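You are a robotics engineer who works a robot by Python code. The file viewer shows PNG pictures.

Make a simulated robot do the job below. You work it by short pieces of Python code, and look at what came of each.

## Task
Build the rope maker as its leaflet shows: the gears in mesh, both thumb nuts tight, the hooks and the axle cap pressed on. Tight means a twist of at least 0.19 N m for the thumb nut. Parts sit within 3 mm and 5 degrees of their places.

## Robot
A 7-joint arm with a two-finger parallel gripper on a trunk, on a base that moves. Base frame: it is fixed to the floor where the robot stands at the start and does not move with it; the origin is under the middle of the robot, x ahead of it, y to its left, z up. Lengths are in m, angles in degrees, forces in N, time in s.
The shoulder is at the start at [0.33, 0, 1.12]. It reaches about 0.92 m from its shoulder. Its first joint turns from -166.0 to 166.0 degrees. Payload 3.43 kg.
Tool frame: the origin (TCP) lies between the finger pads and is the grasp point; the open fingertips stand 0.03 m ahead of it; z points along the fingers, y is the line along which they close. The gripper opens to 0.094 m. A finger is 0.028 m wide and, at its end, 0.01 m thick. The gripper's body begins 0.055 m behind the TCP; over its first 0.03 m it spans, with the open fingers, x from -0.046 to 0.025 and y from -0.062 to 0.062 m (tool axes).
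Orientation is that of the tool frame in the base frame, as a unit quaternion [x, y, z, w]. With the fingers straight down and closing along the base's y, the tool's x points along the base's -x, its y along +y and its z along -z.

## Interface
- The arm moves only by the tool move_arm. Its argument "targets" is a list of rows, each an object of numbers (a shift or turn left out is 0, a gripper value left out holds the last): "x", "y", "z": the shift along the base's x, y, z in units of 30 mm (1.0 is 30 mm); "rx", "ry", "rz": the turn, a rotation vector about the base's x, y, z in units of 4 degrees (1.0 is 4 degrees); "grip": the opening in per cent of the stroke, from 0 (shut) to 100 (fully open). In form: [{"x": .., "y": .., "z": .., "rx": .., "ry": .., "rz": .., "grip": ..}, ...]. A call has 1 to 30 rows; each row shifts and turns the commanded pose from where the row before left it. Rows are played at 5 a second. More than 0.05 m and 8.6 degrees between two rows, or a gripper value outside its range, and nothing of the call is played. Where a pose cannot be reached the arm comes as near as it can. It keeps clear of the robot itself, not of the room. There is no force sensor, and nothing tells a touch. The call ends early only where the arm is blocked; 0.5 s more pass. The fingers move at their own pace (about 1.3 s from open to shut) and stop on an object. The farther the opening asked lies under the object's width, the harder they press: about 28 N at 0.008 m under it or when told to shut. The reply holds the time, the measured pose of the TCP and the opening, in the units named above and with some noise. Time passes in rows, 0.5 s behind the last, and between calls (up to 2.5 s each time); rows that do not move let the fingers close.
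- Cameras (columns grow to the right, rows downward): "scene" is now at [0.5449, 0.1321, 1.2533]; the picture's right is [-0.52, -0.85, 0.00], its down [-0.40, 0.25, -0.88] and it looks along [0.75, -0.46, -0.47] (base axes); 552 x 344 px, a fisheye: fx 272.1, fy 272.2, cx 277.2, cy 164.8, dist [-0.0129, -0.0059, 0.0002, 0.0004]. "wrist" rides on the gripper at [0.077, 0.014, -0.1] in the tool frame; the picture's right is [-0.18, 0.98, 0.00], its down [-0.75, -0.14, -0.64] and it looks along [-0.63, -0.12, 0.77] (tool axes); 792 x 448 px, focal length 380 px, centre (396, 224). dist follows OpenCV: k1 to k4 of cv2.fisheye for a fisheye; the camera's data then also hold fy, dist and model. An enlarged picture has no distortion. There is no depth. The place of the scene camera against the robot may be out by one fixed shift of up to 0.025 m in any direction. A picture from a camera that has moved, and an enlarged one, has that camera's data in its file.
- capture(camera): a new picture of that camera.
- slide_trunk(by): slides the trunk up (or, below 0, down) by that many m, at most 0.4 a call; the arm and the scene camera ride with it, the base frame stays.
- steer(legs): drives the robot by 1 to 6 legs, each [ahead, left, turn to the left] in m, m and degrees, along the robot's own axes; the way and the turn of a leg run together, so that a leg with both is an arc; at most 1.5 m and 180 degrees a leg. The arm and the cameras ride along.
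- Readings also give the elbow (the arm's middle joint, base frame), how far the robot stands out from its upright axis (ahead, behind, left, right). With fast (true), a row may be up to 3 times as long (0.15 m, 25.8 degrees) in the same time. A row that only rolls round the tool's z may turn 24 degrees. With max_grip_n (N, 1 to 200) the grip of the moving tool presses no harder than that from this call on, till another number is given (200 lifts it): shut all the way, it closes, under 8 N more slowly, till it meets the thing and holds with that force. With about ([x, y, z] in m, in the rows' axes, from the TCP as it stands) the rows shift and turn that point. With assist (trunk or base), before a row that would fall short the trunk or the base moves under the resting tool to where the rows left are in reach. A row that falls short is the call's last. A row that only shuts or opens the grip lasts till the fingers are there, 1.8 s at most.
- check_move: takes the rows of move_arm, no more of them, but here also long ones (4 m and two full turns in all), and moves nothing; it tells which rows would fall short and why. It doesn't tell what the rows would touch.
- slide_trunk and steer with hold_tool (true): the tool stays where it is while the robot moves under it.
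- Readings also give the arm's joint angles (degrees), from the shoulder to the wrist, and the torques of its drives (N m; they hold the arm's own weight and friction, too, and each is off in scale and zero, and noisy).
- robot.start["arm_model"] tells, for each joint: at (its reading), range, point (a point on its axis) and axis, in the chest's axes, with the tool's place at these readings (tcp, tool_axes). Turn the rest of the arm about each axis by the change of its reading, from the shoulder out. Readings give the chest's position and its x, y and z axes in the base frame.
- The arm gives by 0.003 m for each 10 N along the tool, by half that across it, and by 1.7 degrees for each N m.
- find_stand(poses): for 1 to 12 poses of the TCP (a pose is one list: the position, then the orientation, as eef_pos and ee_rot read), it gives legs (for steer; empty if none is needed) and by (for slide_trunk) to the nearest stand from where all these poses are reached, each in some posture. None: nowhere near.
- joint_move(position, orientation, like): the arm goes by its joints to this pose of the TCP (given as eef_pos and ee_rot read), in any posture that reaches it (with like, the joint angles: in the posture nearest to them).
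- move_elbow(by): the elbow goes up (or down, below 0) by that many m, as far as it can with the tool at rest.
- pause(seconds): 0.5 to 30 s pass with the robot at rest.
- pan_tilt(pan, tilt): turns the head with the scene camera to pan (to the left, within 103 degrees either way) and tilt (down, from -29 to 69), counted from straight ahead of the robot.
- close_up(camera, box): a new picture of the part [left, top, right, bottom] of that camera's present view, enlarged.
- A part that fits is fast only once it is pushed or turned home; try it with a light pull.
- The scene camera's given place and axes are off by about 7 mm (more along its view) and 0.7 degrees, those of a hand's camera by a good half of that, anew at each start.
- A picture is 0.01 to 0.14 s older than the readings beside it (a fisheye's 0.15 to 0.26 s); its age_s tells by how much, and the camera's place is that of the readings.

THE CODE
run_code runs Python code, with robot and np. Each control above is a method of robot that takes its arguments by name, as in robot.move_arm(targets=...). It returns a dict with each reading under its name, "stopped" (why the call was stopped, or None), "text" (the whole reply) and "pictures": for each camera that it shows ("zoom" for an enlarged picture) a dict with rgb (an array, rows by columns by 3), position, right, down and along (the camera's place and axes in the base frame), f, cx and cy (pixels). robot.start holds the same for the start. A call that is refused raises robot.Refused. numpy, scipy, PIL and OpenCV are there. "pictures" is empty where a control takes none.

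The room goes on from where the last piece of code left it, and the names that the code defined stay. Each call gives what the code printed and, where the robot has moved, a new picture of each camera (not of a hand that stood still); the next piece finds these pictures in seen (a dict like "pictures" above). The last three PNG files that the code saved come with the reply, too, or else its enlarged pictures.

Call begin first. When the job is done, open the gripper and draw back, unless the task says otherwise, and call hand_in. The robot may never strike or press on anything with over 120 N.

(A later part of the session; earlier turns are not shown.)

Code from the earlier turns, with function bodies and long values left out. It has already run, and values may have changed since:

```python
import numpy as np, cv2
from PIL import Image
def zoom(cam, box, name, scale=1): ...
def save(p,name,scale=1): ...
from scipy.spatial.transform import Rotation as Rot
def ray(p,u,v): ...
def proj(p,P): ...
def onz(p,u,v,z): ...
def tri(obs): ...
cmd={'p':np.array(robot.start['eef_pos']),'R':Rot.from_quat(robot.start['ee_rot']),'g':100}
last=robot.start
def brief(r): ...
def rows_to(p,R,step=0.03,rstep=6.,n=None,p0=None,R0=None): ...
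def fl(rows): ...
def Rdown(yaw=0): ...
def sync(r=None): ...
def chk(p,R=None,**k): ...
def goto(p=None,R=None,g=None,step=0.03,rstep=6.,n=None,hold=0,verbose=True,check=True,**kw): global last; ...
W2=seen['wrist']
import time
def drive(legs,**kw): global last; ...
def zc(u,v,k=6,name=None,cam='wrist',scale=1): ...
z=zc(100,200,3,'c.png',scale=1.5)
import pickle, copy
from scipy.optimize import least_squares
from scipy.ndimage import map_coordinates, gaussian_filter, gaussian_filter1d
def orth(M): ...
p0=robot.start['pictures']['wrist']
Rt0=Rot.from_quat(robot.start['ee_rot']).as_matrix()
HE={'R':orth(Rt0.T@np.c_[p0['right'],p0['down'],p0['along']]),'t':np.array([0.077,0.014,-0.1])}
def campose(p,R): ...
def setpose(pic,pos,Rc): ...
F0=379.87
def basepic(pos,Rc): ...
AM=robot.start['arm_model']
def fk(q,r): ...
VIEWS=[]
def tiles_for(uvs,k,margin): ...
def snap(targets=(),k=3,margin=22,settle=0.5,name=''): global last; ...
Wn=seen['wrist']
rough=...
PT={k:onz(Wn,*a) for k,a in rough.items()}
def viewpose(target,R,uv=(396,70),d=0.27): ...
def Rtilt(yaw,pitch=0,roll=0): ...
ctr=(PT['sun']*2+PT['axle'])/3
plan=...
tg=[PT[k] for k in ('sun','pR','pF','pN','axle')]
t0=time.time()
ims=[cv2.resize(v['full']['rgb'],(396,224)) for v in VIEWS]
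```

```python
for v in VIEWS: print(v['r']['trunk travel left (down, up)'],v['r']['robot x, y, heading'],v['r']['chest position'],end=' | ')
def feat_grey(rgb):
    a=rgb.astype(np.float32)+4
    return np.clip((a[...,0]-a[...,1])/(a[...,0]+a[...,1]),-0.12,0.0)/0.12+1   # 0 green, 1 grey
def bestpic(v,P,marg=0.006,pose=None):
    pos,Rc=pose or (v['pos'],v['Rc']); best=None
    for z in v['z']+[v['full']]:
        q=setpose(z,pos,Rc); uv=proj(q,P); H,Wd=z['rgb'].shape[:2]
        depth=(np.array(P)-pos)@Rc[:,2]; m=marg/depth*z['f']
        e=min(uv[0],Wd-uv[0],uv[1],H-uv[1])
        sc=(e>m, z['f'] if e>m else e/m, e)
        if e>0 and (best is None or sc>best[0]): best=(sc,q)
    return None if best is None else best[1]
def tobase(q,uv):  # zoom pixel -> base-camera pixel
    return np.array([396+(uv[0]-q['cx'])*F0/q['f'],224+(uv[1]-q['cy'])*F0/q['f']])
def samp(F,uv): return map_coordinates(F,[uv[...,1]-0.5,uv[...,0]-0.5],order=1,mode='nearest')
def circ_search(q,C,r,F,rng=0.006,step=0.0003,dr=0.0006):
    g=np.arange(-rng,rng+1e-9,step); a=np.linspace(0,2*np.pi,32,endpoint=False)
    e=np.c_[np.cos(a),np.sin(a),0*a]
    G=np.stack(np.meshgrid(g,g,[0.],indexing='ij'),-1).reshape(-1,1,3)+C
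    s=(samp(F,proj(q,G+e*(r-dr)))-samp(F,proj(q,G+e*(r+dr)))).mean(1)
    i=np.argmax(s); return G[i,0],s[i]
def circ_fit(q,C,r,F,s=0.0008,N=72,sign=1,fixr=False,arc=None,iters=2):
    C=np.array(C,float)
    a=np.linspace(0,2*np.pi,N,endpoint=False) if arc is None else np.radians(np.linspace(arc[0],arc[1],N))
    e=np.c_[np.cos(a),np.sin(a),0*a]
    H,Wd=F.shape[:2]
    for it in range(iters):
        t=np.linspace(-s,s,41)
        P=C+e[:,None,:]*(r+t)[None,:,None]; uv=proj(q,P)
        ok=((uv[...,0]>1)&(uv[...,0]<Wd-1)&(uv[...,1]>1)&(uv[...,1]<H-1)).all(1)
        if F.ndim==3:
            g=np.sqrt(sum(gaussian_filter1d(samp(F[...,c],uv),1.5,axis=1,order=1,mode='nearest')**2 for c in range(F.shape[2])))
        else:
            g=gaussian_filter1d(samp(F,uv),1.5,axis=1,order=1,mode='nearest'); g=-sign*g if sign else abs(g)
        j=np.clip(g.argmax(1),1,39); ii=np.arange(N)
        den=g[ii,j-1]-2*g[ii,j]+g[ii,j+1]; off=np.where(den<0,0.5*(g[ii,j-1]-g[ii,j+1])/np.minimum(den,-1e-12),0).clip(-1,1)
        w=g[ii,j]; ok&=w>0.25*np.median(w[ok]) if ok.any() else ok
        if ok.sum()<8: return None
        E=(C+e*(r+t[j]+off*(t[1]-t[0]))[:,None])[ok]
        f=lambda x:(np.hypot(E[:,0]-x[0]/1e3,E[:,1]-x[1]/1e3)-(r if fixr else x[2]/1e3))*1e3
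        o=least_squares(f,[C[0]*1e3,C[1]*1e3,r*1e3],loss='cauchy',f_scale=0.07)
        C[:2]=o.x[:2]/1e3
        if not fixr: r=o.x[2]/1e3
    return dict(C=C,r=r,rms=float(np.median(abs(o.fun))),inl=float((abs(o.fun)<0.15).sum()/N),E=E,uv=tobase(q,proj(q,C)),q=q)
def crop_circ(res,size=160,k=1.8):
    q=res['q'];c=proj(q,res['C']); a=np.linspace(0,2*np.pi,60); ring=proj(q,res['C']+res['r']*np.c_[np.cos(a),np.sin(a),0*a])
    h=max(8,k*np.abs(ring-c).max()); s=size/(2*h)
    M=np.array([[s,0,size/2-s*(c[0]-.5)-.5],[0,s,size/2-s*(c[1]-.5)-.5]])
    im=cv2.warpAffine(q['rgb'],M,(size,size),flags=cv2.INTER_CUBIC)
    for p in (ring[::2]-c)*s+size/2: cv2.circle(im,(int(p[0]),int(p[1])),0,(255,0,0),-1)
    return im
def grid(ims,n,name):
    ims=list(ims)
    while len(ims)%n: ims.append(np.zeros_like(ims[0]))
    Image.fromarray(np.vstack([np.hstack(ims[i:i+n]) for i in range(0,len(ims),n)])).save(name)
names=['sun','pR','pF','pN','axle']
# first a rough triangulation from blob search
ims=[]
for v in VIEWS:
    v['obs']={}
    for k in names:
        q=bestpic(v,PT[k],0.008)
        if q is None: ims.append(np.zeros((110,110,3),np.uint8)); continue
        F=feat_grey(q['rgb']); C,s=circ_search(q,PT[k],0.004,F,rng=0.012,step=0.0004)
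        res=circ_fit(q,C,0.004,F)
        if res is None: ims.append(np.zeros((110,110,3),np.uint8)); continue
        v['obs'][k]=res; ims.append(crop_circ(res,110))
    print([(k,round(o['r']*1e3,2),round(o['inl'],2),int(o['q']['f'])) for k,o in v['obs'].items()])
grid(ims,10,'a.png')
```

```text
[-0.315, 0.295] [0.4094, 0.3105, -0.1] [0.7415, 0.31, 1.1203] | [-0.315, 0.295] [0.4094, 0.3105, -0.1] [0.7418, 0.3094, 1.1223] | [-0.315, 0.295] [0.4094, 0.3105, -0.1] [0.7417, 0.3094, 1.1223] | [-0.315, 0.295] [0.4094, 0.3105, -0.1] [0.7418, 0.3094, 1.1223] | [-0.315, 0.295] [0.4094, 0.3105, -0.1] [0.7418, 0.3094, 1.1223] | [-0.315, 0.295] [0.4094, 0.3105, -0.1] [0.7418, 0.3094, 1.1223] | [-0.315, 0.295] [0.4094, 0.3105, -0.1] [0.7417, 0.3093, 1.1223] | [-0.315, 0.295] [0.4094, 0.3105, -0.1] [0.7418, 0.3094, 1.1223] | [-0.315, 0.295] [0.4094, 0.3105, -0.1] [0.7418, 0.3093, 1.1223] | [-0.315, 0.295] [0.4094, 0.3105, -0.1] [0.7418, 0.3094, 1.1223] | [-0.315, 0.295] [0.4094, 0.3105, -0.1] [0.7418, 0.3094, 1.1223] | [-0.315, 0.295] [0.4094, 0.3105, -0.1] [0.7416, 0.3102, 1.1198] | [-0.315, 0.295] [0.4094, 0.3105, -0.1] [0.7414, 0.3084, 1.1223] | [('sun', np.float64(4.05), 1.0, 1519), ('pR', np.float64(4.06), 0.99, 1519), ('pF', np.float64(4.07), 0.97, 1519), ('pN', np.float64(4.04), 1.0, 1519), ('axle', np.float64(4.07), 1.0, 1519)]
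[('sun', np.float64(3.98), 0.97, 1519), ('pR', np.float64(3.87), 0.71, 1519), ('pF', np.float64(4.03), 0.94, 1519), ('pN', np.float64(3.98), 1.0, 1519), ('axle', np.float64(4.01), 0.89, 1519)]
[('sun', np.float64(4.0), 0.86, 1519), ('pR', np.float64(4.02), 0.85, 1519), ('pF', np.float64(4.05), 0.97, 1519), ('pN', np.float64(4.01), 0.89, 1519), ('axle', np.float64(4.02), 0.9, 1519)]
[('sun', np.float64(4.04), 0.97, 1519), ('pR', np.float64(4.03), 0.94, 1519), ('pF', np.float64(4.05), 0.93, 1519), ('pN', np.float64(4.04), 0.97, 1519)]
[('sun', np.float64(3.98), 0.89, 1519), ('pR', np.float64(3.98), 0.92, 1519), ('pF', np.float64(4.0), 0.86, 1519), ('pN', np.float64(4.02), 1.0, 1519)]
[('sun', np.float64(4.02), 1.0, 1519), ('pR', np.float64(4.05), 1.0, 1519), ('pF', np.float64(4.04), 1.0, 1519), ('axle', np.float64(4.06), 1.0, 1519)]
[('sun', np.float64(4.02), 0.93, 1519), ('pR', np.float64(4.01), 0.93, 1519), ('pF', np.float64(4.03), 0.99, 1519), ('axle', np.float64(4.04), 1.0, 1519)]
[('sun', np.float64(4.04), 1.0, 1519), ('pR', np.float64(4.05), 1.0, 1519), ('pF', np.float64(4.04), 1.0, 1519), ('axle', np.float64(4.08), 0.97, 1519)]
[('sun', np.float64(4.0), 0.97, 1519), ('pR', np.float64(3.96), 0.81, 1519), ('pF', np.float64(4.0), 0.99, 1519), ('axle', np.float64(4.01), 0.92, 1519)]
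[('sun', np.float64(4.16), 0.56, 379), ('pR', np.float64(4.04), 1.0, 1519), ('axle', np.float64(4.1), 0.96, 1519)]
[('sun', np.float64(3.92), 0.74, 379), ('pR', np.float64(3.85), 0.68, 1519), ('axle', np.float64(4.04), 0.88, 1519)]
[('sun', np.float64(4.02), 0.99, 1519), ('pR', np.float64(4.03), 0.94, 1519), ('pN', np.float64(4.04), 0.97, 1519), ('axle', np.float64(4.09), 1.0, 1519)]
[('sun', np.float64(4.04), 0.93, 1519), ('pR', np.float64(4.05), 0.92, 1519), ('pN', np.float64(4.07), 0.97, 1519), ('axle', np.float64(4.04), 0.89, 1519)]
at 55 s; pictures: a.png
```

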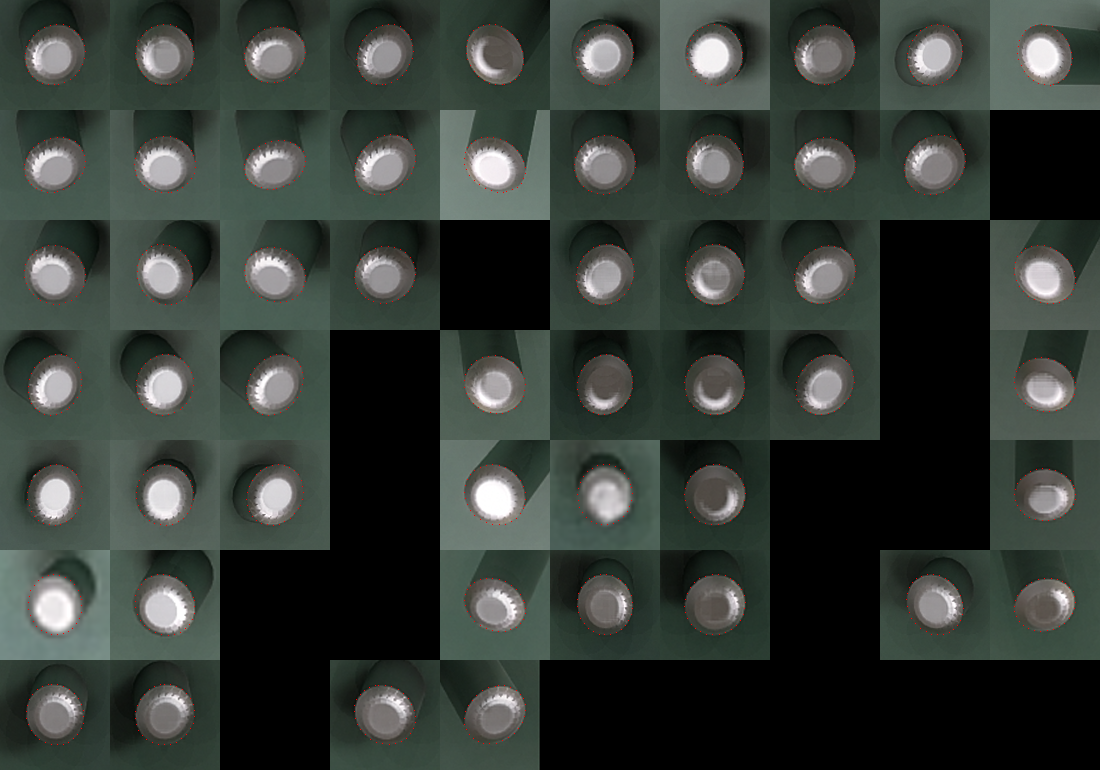

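```python
CH={'chest position':np.array([0.7416,0.3097,1.1205]),'chest axes':np.mean([v['r']['chest axes'] for v in VIEWS],0)}
print(CH, np.std([v['r']['chest axes'] for v in VIEWS],0))
CH['chest axes']=orth(CH['chest axes'])
def toolfk(r): return fk(r['joint angles'],CH)
HE0=copy.deepcopy(HE)
def ba(views,names,PT,sp=0.0004,sr=0.08,free_f=False):
    n=len(names); tp=[toolfk(v['r']) for v in views]
    def unpack(x):
        Rhe=Rot.from_rotvec(x[:3]*1e-3).as_matrix()@HE0['R']; the=HE0['t']+x[3:6]*1e-3
        P={k:PT[k]+x[7+3*i:10+3*i]*1e-3 for i,k in enumerate(names)}
        return Rhe,the,P,x[7+3*n:].reshape(-1,6)
    def poses(x):
        Rhe,the,P,D=unpack(x); out=[]
        for (p,R),d in zip(tp,D):
            M=Rot.from_rotvec(d[3:]*1e-3).as_matrix()@R.as_matrix(); out.append((p+d[:3]*1e-3+M@the,M@Rhe))
        return out
    def res(x,detail=False):
        Rhe,the,P,D=unpack(x); o=[];det=[]
        for v,(pos,Rc),d in zip(views,poses(x),D):
            b=basepic(pos,Rc); b['f']=F0*(1+x[6]*1e-3)
            for k,ob in v['obs'].items():
                if k not in P: continue
                e=proj(b,P[k])-ob['uv']; det.append(e); o+=list(e/(0.06 if ob['q']['f']>700 else 0.3))
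            o+=list(d[:3]*1e-3/sp)+list(d[3:]*1e-3/np.radians(sr))
        o+=list(x[:3]/8)+list(x[3:6]/4)+[x[6]/(5 if free_f else 0.01)]
        return np.array(det) if detail else np.array(o)
    o=least_squares(res,np.zeros(7+3*n+6*len(views)),loss='soft_l1',f_scale=2)
    Rhe,the,P,D=unpack(o.x); cov=np.linalg.inv(o.jac.T@o.jac); sd=np.sqrt(np.diag(cov))
    print('HE',o.x[:7],'sd',sd[:7]); print('px rms',res(o.x,True).std(), 'pose corr',D.std(0))
    return Rhe,the,P,poses(o.x),D,sd
Rhe,the,P,ps,D,sd=ba(VIEWS,names,PT)
for k in names: print(k,P[k],np.linalg.norm((P[k]-P['sun'])[:2])*1e3,np.degrees(np.arctan2(*(P[k]-P['sun'])[[1,0]])))
print(D,sd[7:22])
_=ba(VIEWS,names,PT,free_f=True)
```

```text
{'chest position': array([0.7416, 0.3097, 1.1205]), 'chest axes': array([[ 1.    , -0.0031, -0.0002],
       [ 0.0031,  1.    ,  0.    ],
       [ 0.0002,  0.    ,  1.    ]])} [[0. 0. 0.]
 [0. 0. 0.]
 [0. 0. 0.]]
HE [-3.296   3.1303 -3.3855  1.22   -5.862  -3.8111 -0.    ] sd [1.2812 1.5652 4.6068 1.0106 0.4975 2.744  0.01  ]
px rms 0.041314065519840945 pose corr [0.2135 0.2259 0.7722 0.5026 0.4875 0.7129]
sun [1.1847 0.46   0.8291] 0.0 0.0
pR [1.1657 0.4186 0.8292] 45.482906699009945 -114.67118614222693
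pF [1.23   0.4642 0.829 ] 45.5424020911317 5.2966903390710165
pN [1.1584 0.4971 0.8291] 45.51681154313398 125.30274519829838
axle [1.1391 0.3607 0.8494] 109.2320938572824 -114.65041498280468
[[ 0.2132  0.1667 -1.9406  0.1985 -0.2303 -1.109 ]
 [-0.105   0.1644  0.4342  0.7374  0.2313  1.0633]
 [-0.1039 -0.0478  0.2227 -0.5391  0.7026  0.9363]
 [-0.4127  0.1221  0.1335  0.3586  0.8791  0.8061]
 [-0.0983 -0.0527  0.3187  0.0045 -0.6412  0.3672]
 [ 0.2422 -0.3981 -0.0973 -0.8669 -0.2269 -0.4896]
 [-0.2049 -0.049   0.3923  0.1645  0.4725 -0.1955]
 [ 0.1347  0.0487  0.0667 -0.0555 -0.2223  0.1454]
 [ 0.0562 -0.3154  0.2271 -0.3935 -0.2958 -0.7601]
 [ 0.3348 -0.1399  0.2648 -0.68   -0.8103 -0.7155]
 [-0.1712 -0.1988 -0.3012  0.2505  0.1061  0.8435]
 [-0.139   0.4477 -1.9056  0.861   0.1838 -0.0806]
 [ 0.25    0.2581 -0.0569  0.2939 -0.4464 -0.6918]] [0.2546 0.3221 0.7649 0.1816 0.2108 0.7623 0.6394 0.4325 0.7971 0.3569 0.6689 0.7619 0.5048 0.7265 0.7601]
HE [-3.2847  3.0523 -3.374   1.2111 -5.865  -3.8133 -0.335 ] sd [1.2842 1.6812 4.6083 1.0132 0.4981 2.7452 2.6406]
px rms 0.04100105923715826 pose corr [0.2135 0.2262 0.7715 0.5034 0.4872 0.7093]
at 55 s; pictures: none, as the robot has not moved
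```

```python
def toolfk(r): return fk(r['joint angles'],{'chest position':r['chest position'],'chest axes':orth(np.array(r['chest axes']))})
Rhe,the,P,ps,D,sd=ba(VIEWS,names,PT); print(D)
for v,d in zip(VIEWS,D):
    p,R=toolfk(v['r']); pt=p+d[:3]*1e-3
    pn,Rn=campose(pt,R)
    print('eef-true',(np.array(v['r']['eef_pos'])-pt)*1e3,'cam-true',(v['full']['position']-pn)*1e3,'cmd-true',(v['cmd_p']-pt)*1e3)
```

```text
HE [-3.3353  3.2777 -3.454   0.5566 -5.9828 -1.5871 -0.    ] sd [1.2831 1.5523 4.6138 0.9269 0.4938 2.4844 0.01  ]
px rms 0.044283290776102956 pose corr [0.2477 0.3499 0.2176 0.527  0.5671 0.7282]
[[ 0.4113 -0.2315 -0.2474 -0.4829 -0.6281 -1.2326]
 [-0.1421  0.2166  0.3449  0.8125  0.1878  1.0444]
 [-0.1    -0.0104  0.0133 -0.4408  0.7466  0.8617]
 [-0.4652  0.189  -0.037   0.3593  1.0273  0.7664]
 [-0.175   0.0317  0.1256  0.2116 -0.4499  0.3895]
 [ 0.1339 -0.3027 -0.0994 -0.7095 -0.0864 -0.456 ]
 [-0.1741  0.0732  0.1869  0.2336  0.5866 -0.2027]
 [ 0.0876  0.0463 -0.1264  0.0374 -0.1321  0.1172]
 [ 0.0175 -0.1988  0.1469 -0.22   -0.2314 -0.7031]
 [ 0.2671 -0.1483  0.1331 -0.5502 -0.7515 -0.7496]
 [-0.1936 -0.21   -0.4434  0.3526  0.0248  0.8222]
 [-0.0622 -0.1381  0.2302 -0.449   0.4111  0.2571]
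 [ 0.4272  1.1156 -0.2613  1.0562 -0.8844 -0.8611]]
eef-true [ 0.3412 -0.3006 -1.6287] cam-true [-1.3568  0.3772 -1.4728] cmd-true [-1.0398  2.5941  0.8954]
eef-true [ 0.8203  0.0584 -0.8735] cam-true [-0.579   0.5483 -1.0208] cmd-true [-0.558   0.8821 -1.1636]
eef-true [ 0.36   -0.7835 -0.8339] cam-true [-0.9613 -0.4317 -1.0424] cmd-true [-2.7265  0.8209 -0.975 ]
eef-true [-0.4545 -0.5521 -1.2374] cam-true [-0.8112  0.6104 -0.9221] cmd-true [-0.1669  0.1191 -0.5319]
eef-true [-0.1271  0.3132  0.1847] cam-true [-0.0662  0.1175 -1.3746] cmd-true [-1.2118  2.6197 -0.6158]
eef-true [ 0.2168  0.9276 -0.0571] cam-true [ 0.0181  1.0433 -1.6989] cmd-true [-1.1184  0.254  -0.0073]
eef-true [ 0.1915 -0.1384  0.2399] cam-true [-0.406  -0.0698  0.0712] cmd-true [-0.2978 -1.5109 -1.1453]
eef-true [-0.4297 -0.5352 -0.5342] cam-true [-0.287  -0.1072 -0.8304] cmd-true [-1.1842 -0.0298  0.4713]
eef-true [ 0.5496 -0.7057 -1.0556] cam-true [-0.157   0.3981 -0.637 ] cmd-true [0.6699 1.384  0.1543]
eef-true [-0.0107 -0.5873 -0.9939] cam-true [ 1.6615 -0.5038 -0.9237] cmd-true [-0.6017 -0.8686  0.4116]
eef-true [-0.1699 -0.802  -1.3526] cam-true [ 1.0701  0.3883 -0.019 ] cmd-true [1.1044 0.2234 0.7469]
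eef-true [-0.1892 -1.0701  0.0891] cam-true [-0.0494 -0.2132  0.0017] cmd-true [-0.786  -0.8996 -0.1054]
eef-true [-0.6184  0.235  -0.7773] cam-true [-0.5834 -1.3433 -0.6468] cmd-true [-0.3272 -1.2016  0.1283]
at 55 s; pictures: none, as the robot has not moved
```

```python
HE['R'],HE['t']=Rhe,the
PT.update(P)
def polar(r,a,z): return np.array([PT['sun'][0]+r*np.cos(np.radians(a)),PT['sun'][1]+r*np.sin(np.radians(a)),z])
PT['postF']=polar(.0576,-54.7,.842);PT['postN']=polar(.0576,185.3,.842);PT['postL']=polar(.0576,65.3,.842)
names2=names+['postF','postN','postL']
tg=[PT[k] for k in names2]
def addview(p,R,tg=tg,k=4):
    goto(p,R,verbose=False); v=snap(tg,k=k,margin=22,name='cal'); print(len(v['z']),brief(last),last['chest position']); return v
addview([1.21,0.45,0.94],Rdown(-180))
addview([1.20,0.45,0.93],Rdown(-115))
addview([1.20,0.50,1.02],Rdown(-115))
addview([1.15,0.45,0.93],Rdown(-25))
addview([1.12,0.34,1.00],Rdown(-25))
addview([1.11,0.44,1.06],Rdown(-25))
addview([1.19,0.56,0.98],Rdown(-25))
addview([1.14,0.46,0.98],Rdown(-25))
grid([cv2.resize(v['full']['rgb'],(396,224)) for v in VIEWS[13:]],4,'a.png')
```

```text
4 t=56.2 p=[1.2085 0.4505 0.9405] dp(mm)=[-1.5  0.5  0.5] dR=[0.   0.   0.23] open=0.0939 q=[30.7, 102.1, -99.3, 93.4, -78.5, 80.1, 60.3] tq=[-0.22, 18.77, 10.39, 0.58, 0.54, 0.06, -0.15] [0.7414, 0.3084, 1.1223]
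4 t=59.3 p=[1.2019 0.4504 0.9296] dp(mm)=[ 1.9  0.4 -0.4] dR=[0.25 0.03 0.09] open=0.0939 q=[31.5, 98.7, -97.1, 95.2, -81.9, 82.2, -2.7] tq=[-0.27, 18.5, 10.39, 0.64, 0.59, 0.09, -0.11] [0.7414, 0.3084, 1.1223]
3 t=61.1 p=[1.2016 0.5005 1.0213] dp(mm)=[1.6 0.5 1.3] dR=[ 0.16 -0.04  0.09] open=0.0939 q=[24.7, 105.6, -91.4, 89.1, -74.4, 88.9, -1.2] tq=[-0.27, 18.01, 10.17, -0.03, 0.55, 0.07, -0.17] [0.7414, 0.3084, 1.1223]
4 t=64.9 p=[1.1513 0.4511 0.9295] dp(mm)=[ 1.3  1.1 -0.5] dR=[ 0.09 -0.14  0.04] open=0.0939 q=[34.1, 94.8, -92.1, 105.4, -86.0, 86.6, -84.3] tq=[-0.32, 17.2, 10.29, 1.18, 0.61, 0.08, -0.12] [0.7412, 0.3081, 1.1203]
3 t=66.9 p=[1.1221 0.3412 1.001 ] dp(mm)=[2.1 1.2 1. ] dR=[ 0.09 -0.14  0.04] open=0.0939 q=[53.4, 99.9, -83.4, 114.2, -78.4, 91.7, -93.7] tq=[-0.46, 15.47, 9.68, 0.32, 0.57, 0.08, -0.12] [0.7411, 0.308, 1.1203]
2 t=68.5 p=[1.1095 0.4424 1.0603] dp(mm)=[-0.5  2.4  0.3] dR=[-0.02 -0.11  0.04] open=0.0939 q=[38.0, 106.6, -80.0, 109.2, -71.2, 93.5, -82.0] tq=[-0.13, 14.57, 9.63, -0.34, 0.56, 0.05, -0.17] [0.7412, 0.3081, 1.1203]
3 t=70.7 p=[1.1883 0.563  0.9799] dp(mm)=[-1.7  3.  -0.1] dR=[-0.02 -0.11  0.04] open=0.0939 q=[16.0, 100.1, -92.0, 86.7, -79.9, 88.5, -84.9] tq=[-0.12, 19.36, 10.44, 0.79, 0.59, 0.07, -0.12] [0.7412, 0.3081, 1.1202]
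3 t=72.4 p=[1.1402 0.4611 0.9795] dp(mm)=[ 0.2  1.1 -0.5] dR=[-0.05 -0.22  0.04] open=0.0939 q=[33.2, 100.9, -89.3, 106.0, -79.5, 87.6, -82.7] tq=[-0.53, 16.5, 10.12, 0.27, 0.63, 0.1, -0.14] [0.7412, 0.308, 1.1203]
at 72 s; pictures: scene, wrist, a.png
```

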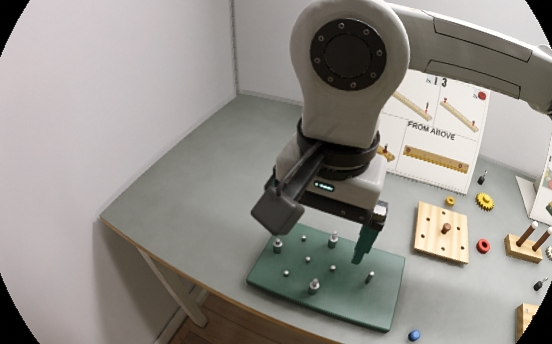

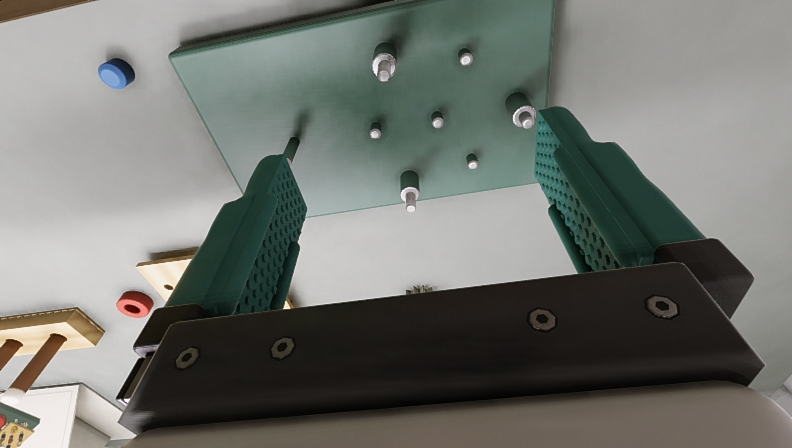

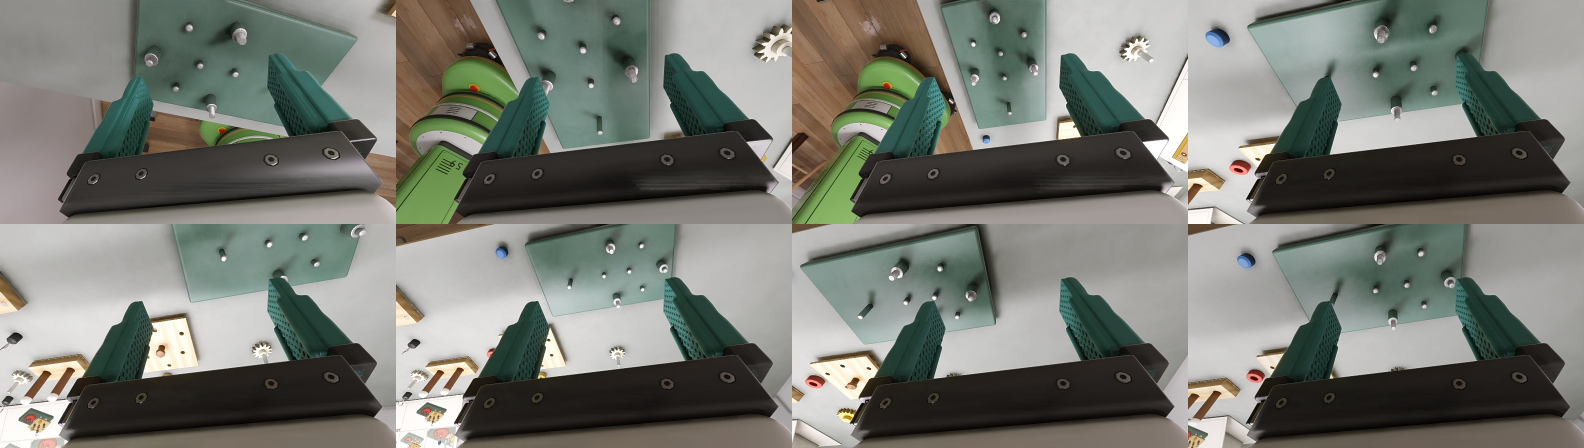

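```python
RAD={k:0.004 for k in names}; RAD.update(postF=0.007,postN=0.007,postL=0.007)
# mask of the open gripper in the base picture
def gmask(uv,extra=0):
    polyL=np.array([(285,150),(262,154),(238,193),(220,200),(160,303),(130,345),(112,448),(792,448),(792,365),(758,280),(720,236),(690,236),(620,140),(595,138),(560,104),(535,106),(532,180),(546,205),(546,225),(570,272),(295,300),(310,205)],np.float32)
    return cv2.pointPolygonTest(polyL,(float(uv[0]),float(uv[1])),True)>-extra
def detect(v,ks,rng=0.005,pose=None,show=None,minin=0.6):
    v.setdefault('obs',{})
    for k in ks:
        v['obs'].pop(k,None)
        q=bestpic(v,PT[k],RAD[k]+0.002,pose)
        if q is None: continue
        if gmask(tobase(q,proj(q,PT[k])),4) : continue
        F=feat_grey(q['rgb']); C,s=circ_search(q,PT[k],RAD[k],F,rng=rng,step=0.0003)
        res=circ_fit(q,C,RAD[k],F)
        if res is None or res['inl']<minin or abs(res['r']-RAD[k])>0.0005 or q['f']<700: continue
        v['obs'][k]=res
        if show is not None and k.startswith('post'): show.append(crop_circ(res,130))
ims=[]
for v in VIEWS:
    v['pos'],v['Rc']=campose(*toolfk(v['r']))
    detect(v,names2,show=ims)
    print([(k,round(float(o['r'])*1e3,2),round(o['inl'],2)) for k,o in v['obs'].items()])
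grid(ims,9,'a.png')
Rhe,the,P,ps,D,sd=ba(VIEWS,names2,PT)
for k in names2: print(k,P[k],np.linalg.norm((P[k]-P['sun'])[:2])*1e3,np.degrees(np.arctan2(*(P[k]-P['sun'])[[1,0]])))
print(np.c_[D,[v['r']['chest position'] for v in VIEWS]])
```

```text
[('sun', 4.05, 1.0), ('pR', 4.05, 0.99), ('pF', 4.07, 0.97), ('pN', 4.04, 1.0), ('axle', 4.06, 1.0)]
[('sun', 4.0, 0.97), ('pR', 3.9, 0.71), ('pF', 4.06, 0.94), ('pN', 4.01, 1.0), ('axle', 4.03, 0.89)]
[('sun', 4.0, 0.89), ('pR', 4.02, 0.85), ('pF', 4.05, 0.99), ('pN', 4.03, 0.89), ('axle', 4.02, 0.93)]
[('sun', 4.05, 0.97), ('pR', 4.04, 0.93), ('pF', 4.06, 0.93), ('pN', 4.06, 0.97)]
[('sun', 4.01, 0.89), ('pR', 4.01, 0.9), ('pF', 4.03, 0.85), ('pN', 4.05, 1.0)]
[('sun', 4.04, 1.0), ('pR', 4.05, 1.0), ('pF', 4.06, 1.0), ('axle', 4.06, 1.0)]
[('sun', 4.03, 0.93), ('pR', 4.01, 0.93), ('pF', 4.04, 0.99), ('axle', 4.04, 1.0)]
[('sun', 4.04, 1.0), ('pR', 4.05, 1.0), ('pF', 4.05, 1.0), ('axle', 4.07, 0.97)]
[('sun', 4.02, 0.96), ('pR', 3.97, 0.82), ('pF', 4.02, 0.99), ('axle', 4.01, 0.92)]
[('pR', 4.04, 1.0), ('axle', 4.08, 0.96)]
[('pR', 3.86, 0.71), ('axle', 4.04, 0.85)]
[('sun', 4.02, 0.99), ('pR', 4.03, 0.93), ('pN', 4.04, 0.97), ('axle', 4.09, 0.99)]
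[('sun', 4.04, 0.93), ('pR', 4.06, 0.9), ('pN', 4.06, 0.97), ('axle', 4.06, 0.89)]
[('sun', 4.05, 0.99), ('pR', 4.03, 0.85), ('pF', 4.06, 0.94), ('pN', 4.05, 1.0)]
[('sun', 4.02, 0.86), ('pR', 3.91, 0.79), ('pF', 4.04, 1.0), ('pN', 4.03, 0.99), ('axle', 4.06, 0.97)]
[('sun', 4.05, 0.94), ('pR', 4.08, 0.96), ('pF', 4.08, 1.0), ('pN', 4.06, 0.92), ('axle', 4.08, 0.93)]
[('sun', 4.02, 1.0), ('pR', 4.02, 1.0), ('pF', 4.04, 0.97), ('pN', 4.01, 0.99)]
[('sun', 4.01, 0.97), ('pR', 4.01, 0.94), ('pF', 4.04, 0.93), ('axle', 4.03, 1.0)]
[('sun', 4.02, 0.94), ('pR', 4.01, 0.74), ('pF', 4.03, 0.9), ('pN', 4.03, 0.93), ('axle', 4.03, 0.92)]
[('pR', 4.03, 0.71), ('pF', 3.96, 0.83), ('pN', 4.03, 1.0), ('axle', 4.08, 0.99)]
[('sun', 4.04, 1.0), ('pR', 4.04, 0.99), ('pF', 4.03, 0.94), ('pN', 4.04, 1.0)]
Traceback (most recent call last):
  File "code21", line 23, in <module>
    grid(ims,9,'a.png')
    ~~~~^^^^^^^^^^^^^^^
  File "code17", line 56, in grid
    Image.fromarray(np.vstack([np.hstack(ims[i:i+n]) for i in range(0,len(ims),n)])).save(name)
                    ~~~~~~~~~^^^^^^^^^^^^^^^^^^^^^^^^^^^^^^^^^^^^^^^^^^^^^^^^^^^^^^
ValueError: need at least one array to concatenate
at 72 s; pictures: none, as the robot has not moved
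```

```python
Rhe,the,P,ps,D,sd=ba(VIEWS,names,PT)
for k in names: print(k,P[k],np.linalg.norm((P[k]-P['sun'])[:2])*1e3,np.degrees(np.arctan2(*(P[k]-P['sun'])[[1,0]])))
print(np.c_[D,[v['r']['chest position'] for v in VIEWS]])
PT.update(P); HE['R'],HE['t']=Rhe,the
for v,(pos,Rc) in zip(VIEWS,ps): v['pos'],v['Rc']=pos,Rc
ims=[]
for k in ('postF','postN','postL'):
    obs=[]
    for v in VIEWS[13:]:
        q=bestpic(v,PT[k],0.01)
        if q is None or q['f']<700 or gmask(tobase(q,proj(q,PT[k])),4): continue
        F=feat_grey(q['rgb']); C,s=circ_search(q,PT[k],0.008,F,rng=0.008,step=0.0003)
        res=circ_fit(q,C,0.008,F); ims.append(crop_circ(res,180,2.2)); print(k,res['C'],res['r'],res['inl'])
        obs.append((q,*proj(q,res['C'])))
    print(tri(obs))
grid(ims,6,'a.png')
```

```text
HE [-2.7102  2.0481 -2.9623  0.4803 -5.8833 -0.4958  0.0001] sd [0.7894 0.8592 2.2735 0.3385 0.3155 1.0061 0.01  ]
px rms 0.026944214549430297 pose corr [0.3257 0.5621 0.3338 0.7741 0.7203 0.8242]
sun [1.1843 0.4588 0.8311] 0.0 0.0
pR [1.1656 0.418  0.831 ] 44.89635477279896 -114.65221030324373
pF [1.2291 0.463  0.831 ] 44.9219183555824 5.301717808914967
pN [1.1584 0.4955 0.831 ] 44.9322867612077 125.31547371589022
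axle [1.1394 0.3608 0.851 ] 107.84082523365753 -114.65789677687398
[[ 0.2839 -0.5547 -0.3844 -1.071  -0.2992 -0.9986  0.7415  0.31    1.1203]
 [-0.356  -0.1114  0.3012  0.1172  0.6878  1.3744  0.7418  0.3094  1.1223]
 [-0.1627 -0.3846 -0.0507 -0.9077  0.8961  1.093   0.7417  0.3094  1.1223]
 [-0.6173 -0.132  -0.1437 -0.2978  1.435   1.2132  0.7418  0.3094  1.1223]
 [-0.272  -0.3626 -0.0139 -0.5285 -0.1065  0.3546  0.7418  0.3094  1.1223]
 [-0.0076 -0.7149 -0.0715 -1.1483  0.1344 -0.3974  0.7418  0.3094  1.1223]
 [-0.2898 -0.2264  0.2099 -0.214   0.6867  0.176   0.7417  0.3093  1.1223]
 [-0.0222 -0.3768 -0.3379 -0.5974  0.0019 -0.0397  0.7418  0.3094  1.1223]
 [-0.1446 -0.5145  0.1196 -0.838  -0.0024 -0.4612  0.7418  0.3093  1.1223]
 [ 0.1538 -0.5452  0.0783 -1.1235 -0.6301 -0.7938  0.7418  0.3094  1.1223]
 [-0.3972 -0.6421 -0.5578 -0.1027  0.2025  0.6847  0.7418  0.3094  1.1223]
 [-0.2843 -0.6477  0.0212 -0.9018  0.5689  0.7425  0.7416  0.3102  1.1198]
 [ 0.1809  0.6487 -0.4187  0.4501 -0.6776 -0.5708  0.7414  0.3084  1.1223]
 [-0.3048  0.6818 -0.5787  1.0861  0.4774  0.1181  0.7414  0.3084  1.1223]
 [ 0.4329  0.862   0.2015  0.0988 -0.107  -0.8207  0.7414  0.3084  1.1223]
 [ 0.3861  0.6085 -0.3454  1.111  -0.97   -0.5709  0.7414  0.3084  1.1223]
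 [ 0.6719  0.2299  0.6046  0.4955 -1.2645 -1.5284  0.7412  0.3081  1.1203]
 [ 0.3301  0.7073  0.258   0.9057  0.5138  1.0258  0.7411  0.308   1.1203]
 [ 0.2991  0.4803  0.1093  0.8673  0.1942  0.9098  0.7412  0.3081  1.1203]
 [-0.0652  0.8142  0.5519  0.0814 -1.3238 -0.2781  0.7412  0.3081  1.1202]
 [ 0.2352  0.6975  0.4049  1.1646 -0.9637 -0.9509  0.7412  0.308   1.1203]]
postF [1.216  0.4129 0.842 ] 0.0075569074652160504 0.7638888888888888
postF [1.2165 0.4122 0.842 ] 0.007548486566910202 0.7361111111111112
postF [1.2165 0.4122 0.842 ] 0.007527814069967429 0.7361111111111112
postF [1.218  0.4125 0.842 ] 0.007552810895480729 0.6805555555555556
postF [1.2177 0.4128 0.842 ] 0.007522308462472462 0.7361111111111112
postF [1.2178 0.4125 0.842 ] 0.007560821965987284 0.8055555555555556
(array([1.2167, 0.4132, 0.8438]), [0.05, 0.01, 0.02, 0.02, 0.05, 0.02])
postN [1.1272 0.4537 0.842 ] 0.007573458292443074 0.75
postN [1.1275 0.453  0.842 ] 0.007561352930437507 0.6388888888888888
postN [1.1279 0.4529 0.842 ] 0.007563679900941649 0.7638888888888888
postN [1.1291 0.4533 0.842 ] 0.0075495876173375135 0.7916666666666666
postN [1.1292 0.4535 0.842 ] 0.007559694182685005 0.8194444444444444
postN [1.1288 0.4525 0.842 ] 0.007552268211504967 0.8194444444444444
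postN [1.1291 0.4533 0.842 ] 0.007538855499558698 0.8194444444444444
(array([1.1287, 0.4537, 0.8438]), [0.02, 0.03, 0.01, 0.01, 0.05, 0.03, 0.03])
postL [1.2069 0.5103 0.842 ] 0.007589661611179087 0.7777777777777778
postL [1.2075 0.5093 0.842 ] 0.007553403030500204 0.9722222222222222
postL [1.2088 0.5106 0.842 ] 0.007546796262073425 0.5277777777777778
postL [1.2086 0.5098 0.842 ] 0.007560961738831021 0.8333333333333334
postL [1.2084 0.5089 0.842 ] 0.007588654134791079 0.8194444444444444
postL [1.2087 0.5097 0.842 ] 0.0075626928004343666 0.8194444444444444
(array([1.2077, 0.5096, 0.8439]), [0.05, 0.06, 0.0, 0.01, 0.04, 0.04])
at 72 s; pictures: a.png
```

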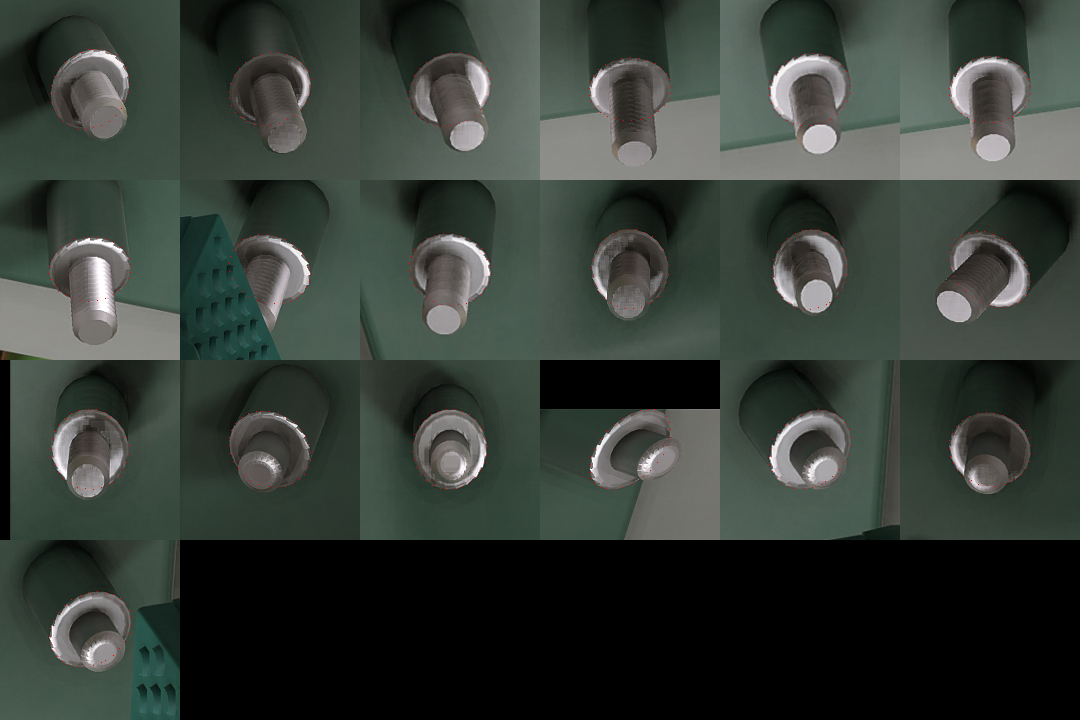

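```python
CH={'xy':np.array([0.7415,0.3090]),'axes':orth(np.array(last['chest axes']))}
def toolfk(r): return fk(r['joint angles'],{'chest position':np.r_[CH['xy'],r['chest position'][2]],'chest axes':CH['axes']})
BASE={'c':PT['sun'][:2].copy(),'a':5.32,'z':0.8310}
MOD={'sun':(0,0,0),'pF':(45,0,0),'pN':(45,120,0),'pR':(45,240,0),'axle':(108,240,20),'postL':(56,60,12.85),'postN':(56,180,12.85),'postF':(56,300,12.85)}
def bp(r,a,dz,B=None):
    B=B or BASE; t=np.radians(B['a']+a)
    return np.array([B['c'][0]+r*1e-3*np.cos(t),B['c'][1]+r*1e-3*np.sin(t),B['z']+dz*1e-3])
def updPT():
    for k,m in MOD.items(): PT[k]=bp(*m)
updPT(); RAD.update(postF=0.00752,postN=0.00752,postL=0.00752)
for v in VIEWS: detect(v,names2,rng=0.002)
def ba2(views,sp=0.0003,sr=0.06):
    tp=[toolfk(v['r']) for v in views]
    def un(x):
        return Rot.from_rotvec(x[:3]*1e-3).as_matrix()@HE0['R'],HE0['t']+x[3:6]*1e-3,{'c':BASE['c']+x[6:8]*1e-3,'z':BASE['z']+x[8]*1e-3,'a':BASE['a']+x[9]*0.1},x[12:].reshape(-1,6)
    def poses(x):
        Rhe,the,B,D=un(x); out=[]
        for (p,R),d in zip(tp,D):
            M=Rot.from_rotvec(d[3:]*1e-3).as_matrix()@R.as_matrix(); out.append((p+d[:3]*1e-3+M@the,M@Rhe))
        return out
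    def res(x,detail=False):
        Rhe,the,B,D=un(x); o=[];det=[]
        for v,(pos,Rc),d in zip(views,poses(x),D):
            b=basepic(pos,Rc)
            for k,ob in v['obs'].items():
                X=bp(*MOD[k],B); X[2]+=1e-3*(x[10]*k.startswith('post')+x[11]*(k=='axle'))
                e=proj(b,X)-ob['uv']; det.append(e); o+=list(e/0.05)
            o+=list(d[:3]*1e-3/sp)+list(d[3:]*1e-3/np.radians(sr))
        o+=list(x[:3]/8)+list(x[3:6]/4)
        return np.array(det) if detail else np.array(o)
    o=least_squares(res,np.zeros(12+6*len(views)),loss='soft_l1',f_scale=2)
    sd=np.sqrt(np.diag(np.linalg.inv(o.jac.T@o.jac)))
    print(o.x[:12],'\nsd',sd[:12],'\npx',res(o.x,True).std(),un(o.x)[3].std(0))
    return un(o.x),poses(o.x)
(Rhe,the,B,D),ps=ba2(VIEWS)
HE['R'],HE['t']=Rhe,the; BASE.update(B); updPT(); print(BASE,HE); print(D)
for v,(pos,Rc) in zip(VIEWS,ps): v['pos'],v['Rc']=pos,Rc
# overlay rings for heights
def ring(C,r,n=60): a=np.linspace(0,2*np.pi,n); return np.array(C)+r*np.c_[np.cos(a),np.sin(a),0*a]
def overlay(q,curves,name=None,scale=1.5,center=None,half=None,gain=1.0):
    im=q['rgb']
    if gain!=1: im=(255*(im/255.)**(1/gain)).astype(np.uint8)
    x0=y0=0
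    if center is not None:
        c=proj(q,center); x0,y0=c[0]-half,c[1]-half; size=(int(2*half*scale),)*2
    else: size=(int(im.shape[1]*scale),int(im.shape[0]*scale))
    M=np.array([[scale,0,scale*(0.5-x0)-0.5],[0,scale,scale*(0.5-y0)-0.5]])
    im=cv2.warpAffine(im,M,size,flags=cv2.INTER_CUBIC)
    cols=[(255,0,0),(0,255,255),(255,255,0),(255,0,255),(0,255,0),(255,128,0)]
    for i,c in enumerate(curves):
        uv=(proj(q,np.atleast_2d(c))-[x0,y0])*scale-0.5
        for p in uv:
            if np.all(np.abs(p)<1e5): cv2.circle(im,(int(round(p[0]*16)),int(round(p[1]*16))),12 if len(uv)>3 else 32,cols[i%6],-1,cv2.LINE_AA,4)
    if name: Image.fromarray(im).save(name)
    return im
def atz(P,z): return np.array([P[0],P[1],z])
v=VIEWS[16]; ims=[]
for k in ('sun','postF','postN'):
    q=bestpic(v,PT[k],0.015); z0=BASE['z']
    cv=[ring(atz(PT[k],z0-0.008),RAD[k],30)]+([ring(atz(PT[k],z0+0.002),0.002,20)] if k=='sun' else [ring(atz(PT[k],z0+0.031),0.0028,20),ring(atz(PT[k],z0+0.014),0.004,20)])
    ims.append(overlay(q,cv,scale=2.5,center=PT[k],half=100,gain=1.6))
grid(ims,3,'a.png')
```

```text
[-3.7456  1.7122 -0.9967  0.6712 -5.9598 -0.8857  0.0303  0.0187  0.0565 -1.2613 -0.0301  0.0558] 
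sd [0.4159 0.4017 1.624  0.1256 0.2088 0.5541 0.1018 0.0955 0.553  0.9171 0.0195 0.0359] 
px 0.029587843723054615 [0.2505 0.2195 0.3673 0.4957 0.6206 0.8083]
{'c': array([1.1844, 0.4589]), 'a': np.float64(5.193870638569932), 'z': np.float64(0.8310565429663944)} {'R': array([[-0.1825, -0.7555, -0.6292],
       [ 0.9832, -0.1405, -0.1165],
       [-0.0004, -0.6399,  0.7685]]), 't': array([ 0.0777,  0.008 , -0.1009])}
[[ 0.2004  0.1535 -0.428   0.4787 -0.3075 -0.6744]
 [-0.1873  0.2628  0.3093  0.5101  0.3949  1.2473]
 [-0.0098 -0.0392 -0.0989 -0.6398  0.8563  1.3567]
 [-0.5093  0.1661 -0.1918  0.3583  0.7288  1.2981]
 [-0.0838 -0.0429 -0.0181 -0.1174 -0.3348  0.6959]
 [ 0.1701 -0.4049 -0.0538 -0.6784 -0.1333 -0.1957]
 [-0.1964 -0.011   0.1217  0.1494  0.3409  0.2781]
 [ 0.1157 -0.0215 -0.2087  0.0266 -0.1858  0.1699]
 [-0.0005 -0.2792  0.1592 -0.4193 -0.4312 -0.5321]
 [ 0.307  -0.2669 -0.0192 -0.6319 -0.8298 -1.2209]
 [-0.159  -0.0691 -0.6754 -0.7726  0.3406  0.3629]
 [-0.256   0.3353  0.0966  0.6565  0.5795  0.1584]
 [ 0.1292  0.1617 -0.3067  0.2162 -0.3096 -0.1673]
 [-0.2972  0.166  -0.7593  0.2115  1.6551  0.3156]
 [ 0.3865  0.2444  0.1222  0.1275  0.0312 -0.8332]
 [ 0.3816  0.1366 -0.3407  1.0246 -0.7572 -0.5312]
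 [ 0.4137 -0.4673  0.5773 -0.1094 -0.3907 -1.4881]
 [-0.3687 -0.1853  0.2029 -0.0253  0.6897  0.8249]
 [-0.018  -0.0142  0.2078 -0.1476  1.0317  0.5693]
 [-0.041   0.221   0.701  -0.3116 -0.426  -0.359 ]
 [ 0.0209 -0.1546  0.4946  0.879   0.0581 -1.0844]]
at 72 s; pictures: a.png
```

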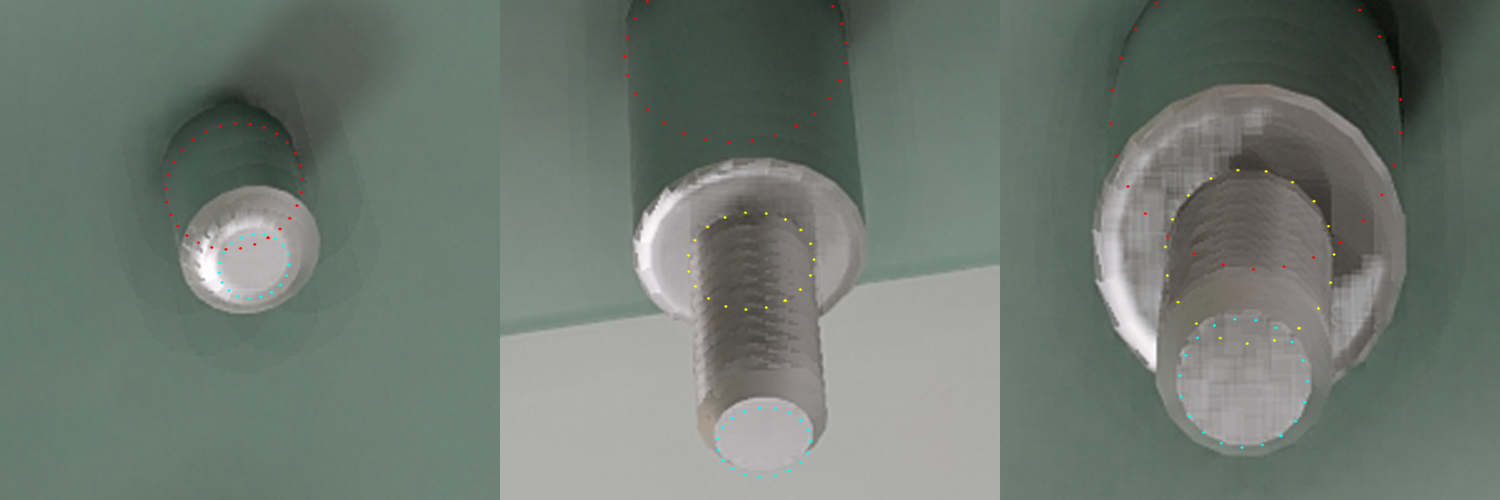

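```python
def featc(rgb): return np.log(rgb.astype(np.float32)+12)
def multi_circ(views,C,r,feat=featc,sign=0,s=0.0008,it=2,minin=0.5,arcf=None,ims=None,minf=700,mask=True):
    C=np.array(C,float)
    for i in range(it):
        obs=[];rs=[];rr=[]
        for v in views:
            q=bestpic(v,C,r+0.001)
            if q is None or q['f']<minf or (mask and gmask(tobase(q,proj(q,C)),4)): continue
            res=circ_fit(q,C,r,feat(q['rgb']),s=s,sign=sign,arc=None if arcf is None else arcf(q,C))
            if res is None or res['inl']<minin: continue
            obs.append((q,*proj(q,res['C']))); rs.append(res['r']); rr.append(res)
        C,e=tri(obs); r=float(np.median(rs))
    if ims is not None: ims+= [crop_circ(x) for x in rr]
    return C,r,e
for k in ('postF','postN'):
    print(k,PT[k],multi_circ(VIEWS[13:],atz(PT[k],BASE['z']+0.030),0.0029,s=0.0006))
print('postL',PT['postL'],multi_circ(VIEWS[13:],atz(PT['postL'],BASE['z']+0.022),0.002,s=0.0006))
print('sun top',PT['sun'],multi_circ(VIEWS,atz(PT['sun'],BASE['z']+0.002),0.002,s=0.0005))
# base outline
def locxy(P):
    t=np.radians(BASE['a']+240); d=(np.array(P)[...,:2]-BASE['c'])*1e3
    return np.stack([d[...,0]*np.cos(t)+d[...,1]*np.sin(t),-d[...,0]*np.sin(t)+d[...,1]*np.cos(t)],-1)
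def wxy(x,y,z):
    t=np.radians(BASE['a']+240); x=np.asarray(x,float);y=np.asarray(y,float)
    return np.stack([BASE['c'][0]+1e-3*(x*np.cos(t)-y*np.sin(t)),BASE['c'][1]+1e-3*(x*np.sin(t)+y*np.cos(t)),z+0*x],-1)
q=setpose(VIEWS[20]['full'],VIEWS[20]['pos'],VIEWS[20]['Rc'])
for uv in [(168,56),(555,0),(310,216),(535,184),(549,100),(240,190)]: print(uv,locxy(onz(q,*uv,0.820)))
z=zc(280,175,6,'a.png');z=zc(560,130,6,'b.png')
goto(g=0,hold=8)
z=zc(396,170,4,'c.png')
```

```text
postF [1.2167 0.4131 0.8439] (array([1.2166, 0.4131, 0.8614]), 0.002978877629529984, [0.03, 0.01, 0.04, 0.02, 0.02, 0.02])
postN [1.1286 0.4538 0.8439] (array([1.1286, 0.4538, 0.8614]), 0.002980971746479652, [0.01, 0.04, 0.03, 0.02, 0.02, 0.01])
postL [1.2079 0.5097 0.8439] (array([1.208 , 0.5097, 0.8536]), 0.002161359285776562, [0.22, 0.2, 0.33, 0.21, 0.25, 0.21])
sun top [1.1844 0.4589 0.8311] (array([1.1844, 0.4589, 0.8323]), 0.0020899296170721563, [0.05, 0.02, 0.05, 0.03, 0.05, 0.14, 0.02, 0.14, 0.17, 0.02, 0.01, 0.02, 0.03, 0.02, 0.03, 0.05, 0.02])
(168, 56) [167.4175 -73.644 ]
(555, 0) [-78.4112 -59.9672]
(310, 216) [120.1285  71.3751]
(535, 184) [-72.8152  73.6139]
(549, 100) [-79.1852   2.7179]
(240, 190) [168.2175  34.0743]
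t=75.8 p=[1.1405 0.4613 0.9791] dp(mm)=[ 0.5  1.3 -0.9] dR=[-0.05 -0.22  0.04] open=0.0001 q=[33.2, 100.9, -89.3, 105.9, -79.5, 87.6, -82.7] tq=[-0.34, 16.18, 10.11, 0.57, 0.6, 0.07, -0.13]
at 76 s; pictures: scene, wrist, a.png, b.png, c.png
```

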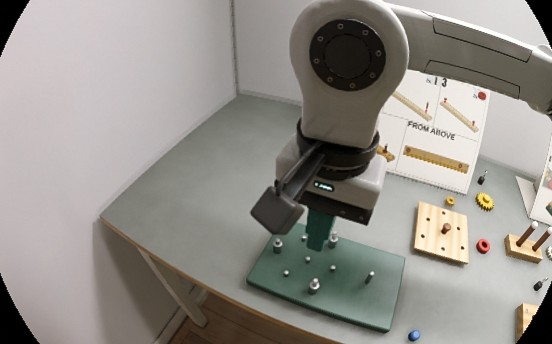

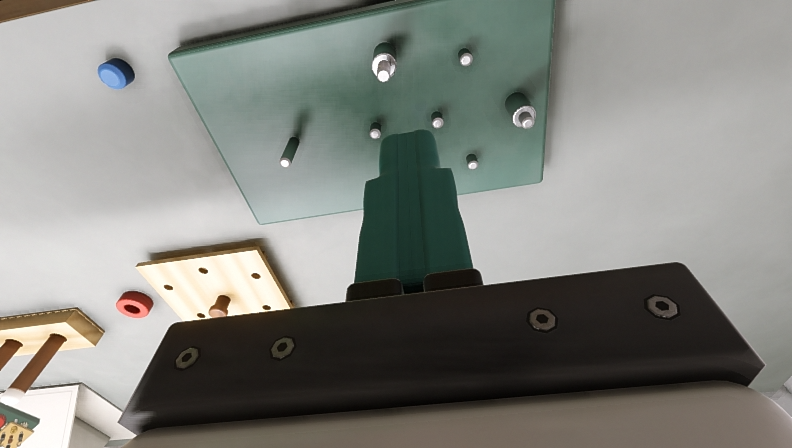

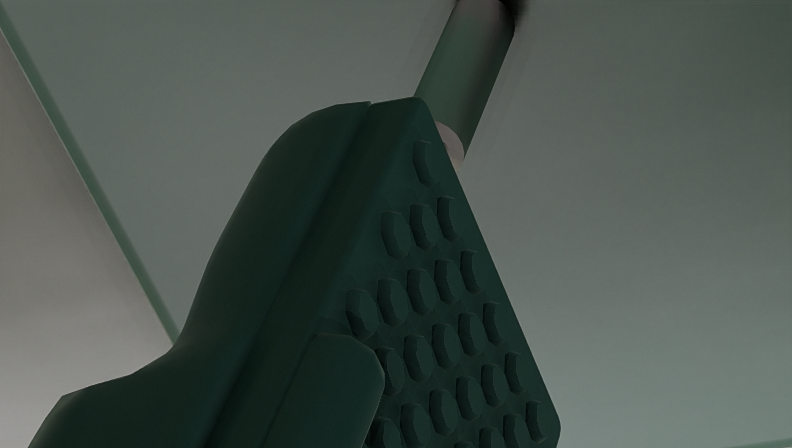

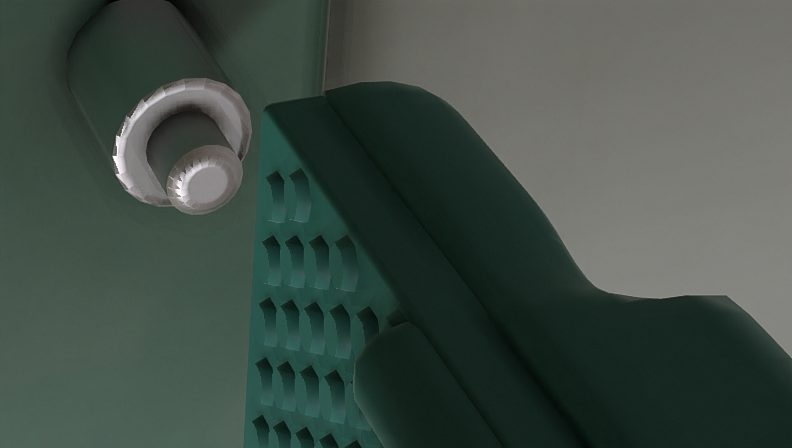

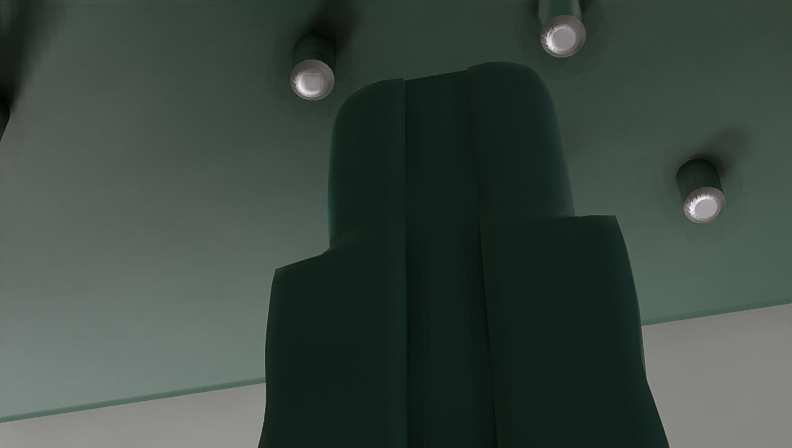

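```python
def toolpic(z=None): return setpose(z or dict(f=F0,cx=396.,cy=224.),HE['t'],HE['R'])
def onplane(q,u,v,ax,val):
    o,d=ray(q,u,v); return o+d*(val-o[ax])/d[ax]
T=toolpic()
print(onplane(T,283.2,154,1,-0.047),onplane(T,538.2,110.2,1,0.047))
print(onplane(T,280+(562-396)/6,175+(430-224)/6,1,-0.047))
print(onplane(T,396+(437-396)/4,170+(74-224)/4,0,0.014))
MOD.update(studF=(56,300,30.35),studN=(56,180,30.35)); updPT(); RAD.update(studF=0.00298,studN=0.00298)
v=VIEWS[0]; q=setpose(v['full'],v['pos'],v['Rc'])
print('sun',onz(q,36,258,0.815),'nut1',onz(q,140,250,0.81),'pinA',onz(q,343,251,0.812),'plate',onz(q,130,185,0.84))
print(onz(setpose(W2,W2['position'],np.c_[W2['right'],W2['down'],W2['along']]),0,0,0.8))
goto(g=100,hold=8)
print(chk([1.24,0.0,0.98],Rdown(-25)))
```

```text
[ 0.015  -0.047   0.0267] [0.0152 0.047  0.0265]
[-0.0127 -0.047   0.0276]
[0.014  0.0001 0.029 ]
sun [ 1.3046 -0.0173  0.815 ] nut1 [1.319  0.1009 0.81  ] pinA [1.3614 0.3271 0.812 ] plate [1.2224 0.1734 0.84  ]
[ 0.7419 -0.5035  0.8   ]
t=79.2 p=[1.1399 0.4614 0.9796] dp(mm)=[-0.1  1.4 -0.4] dR=[-0.02 -0.11  0.04] open=0.0935 q=[33.2, 100.9, -89.3, 105.9, -79.4, 87.7, -82.6] tq=[-0.38, 16.22, 10.14, 0.62, 0.61, 0.07, -0.15]
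every row is in reach
at 79 s; pictures: scene, wrist
```

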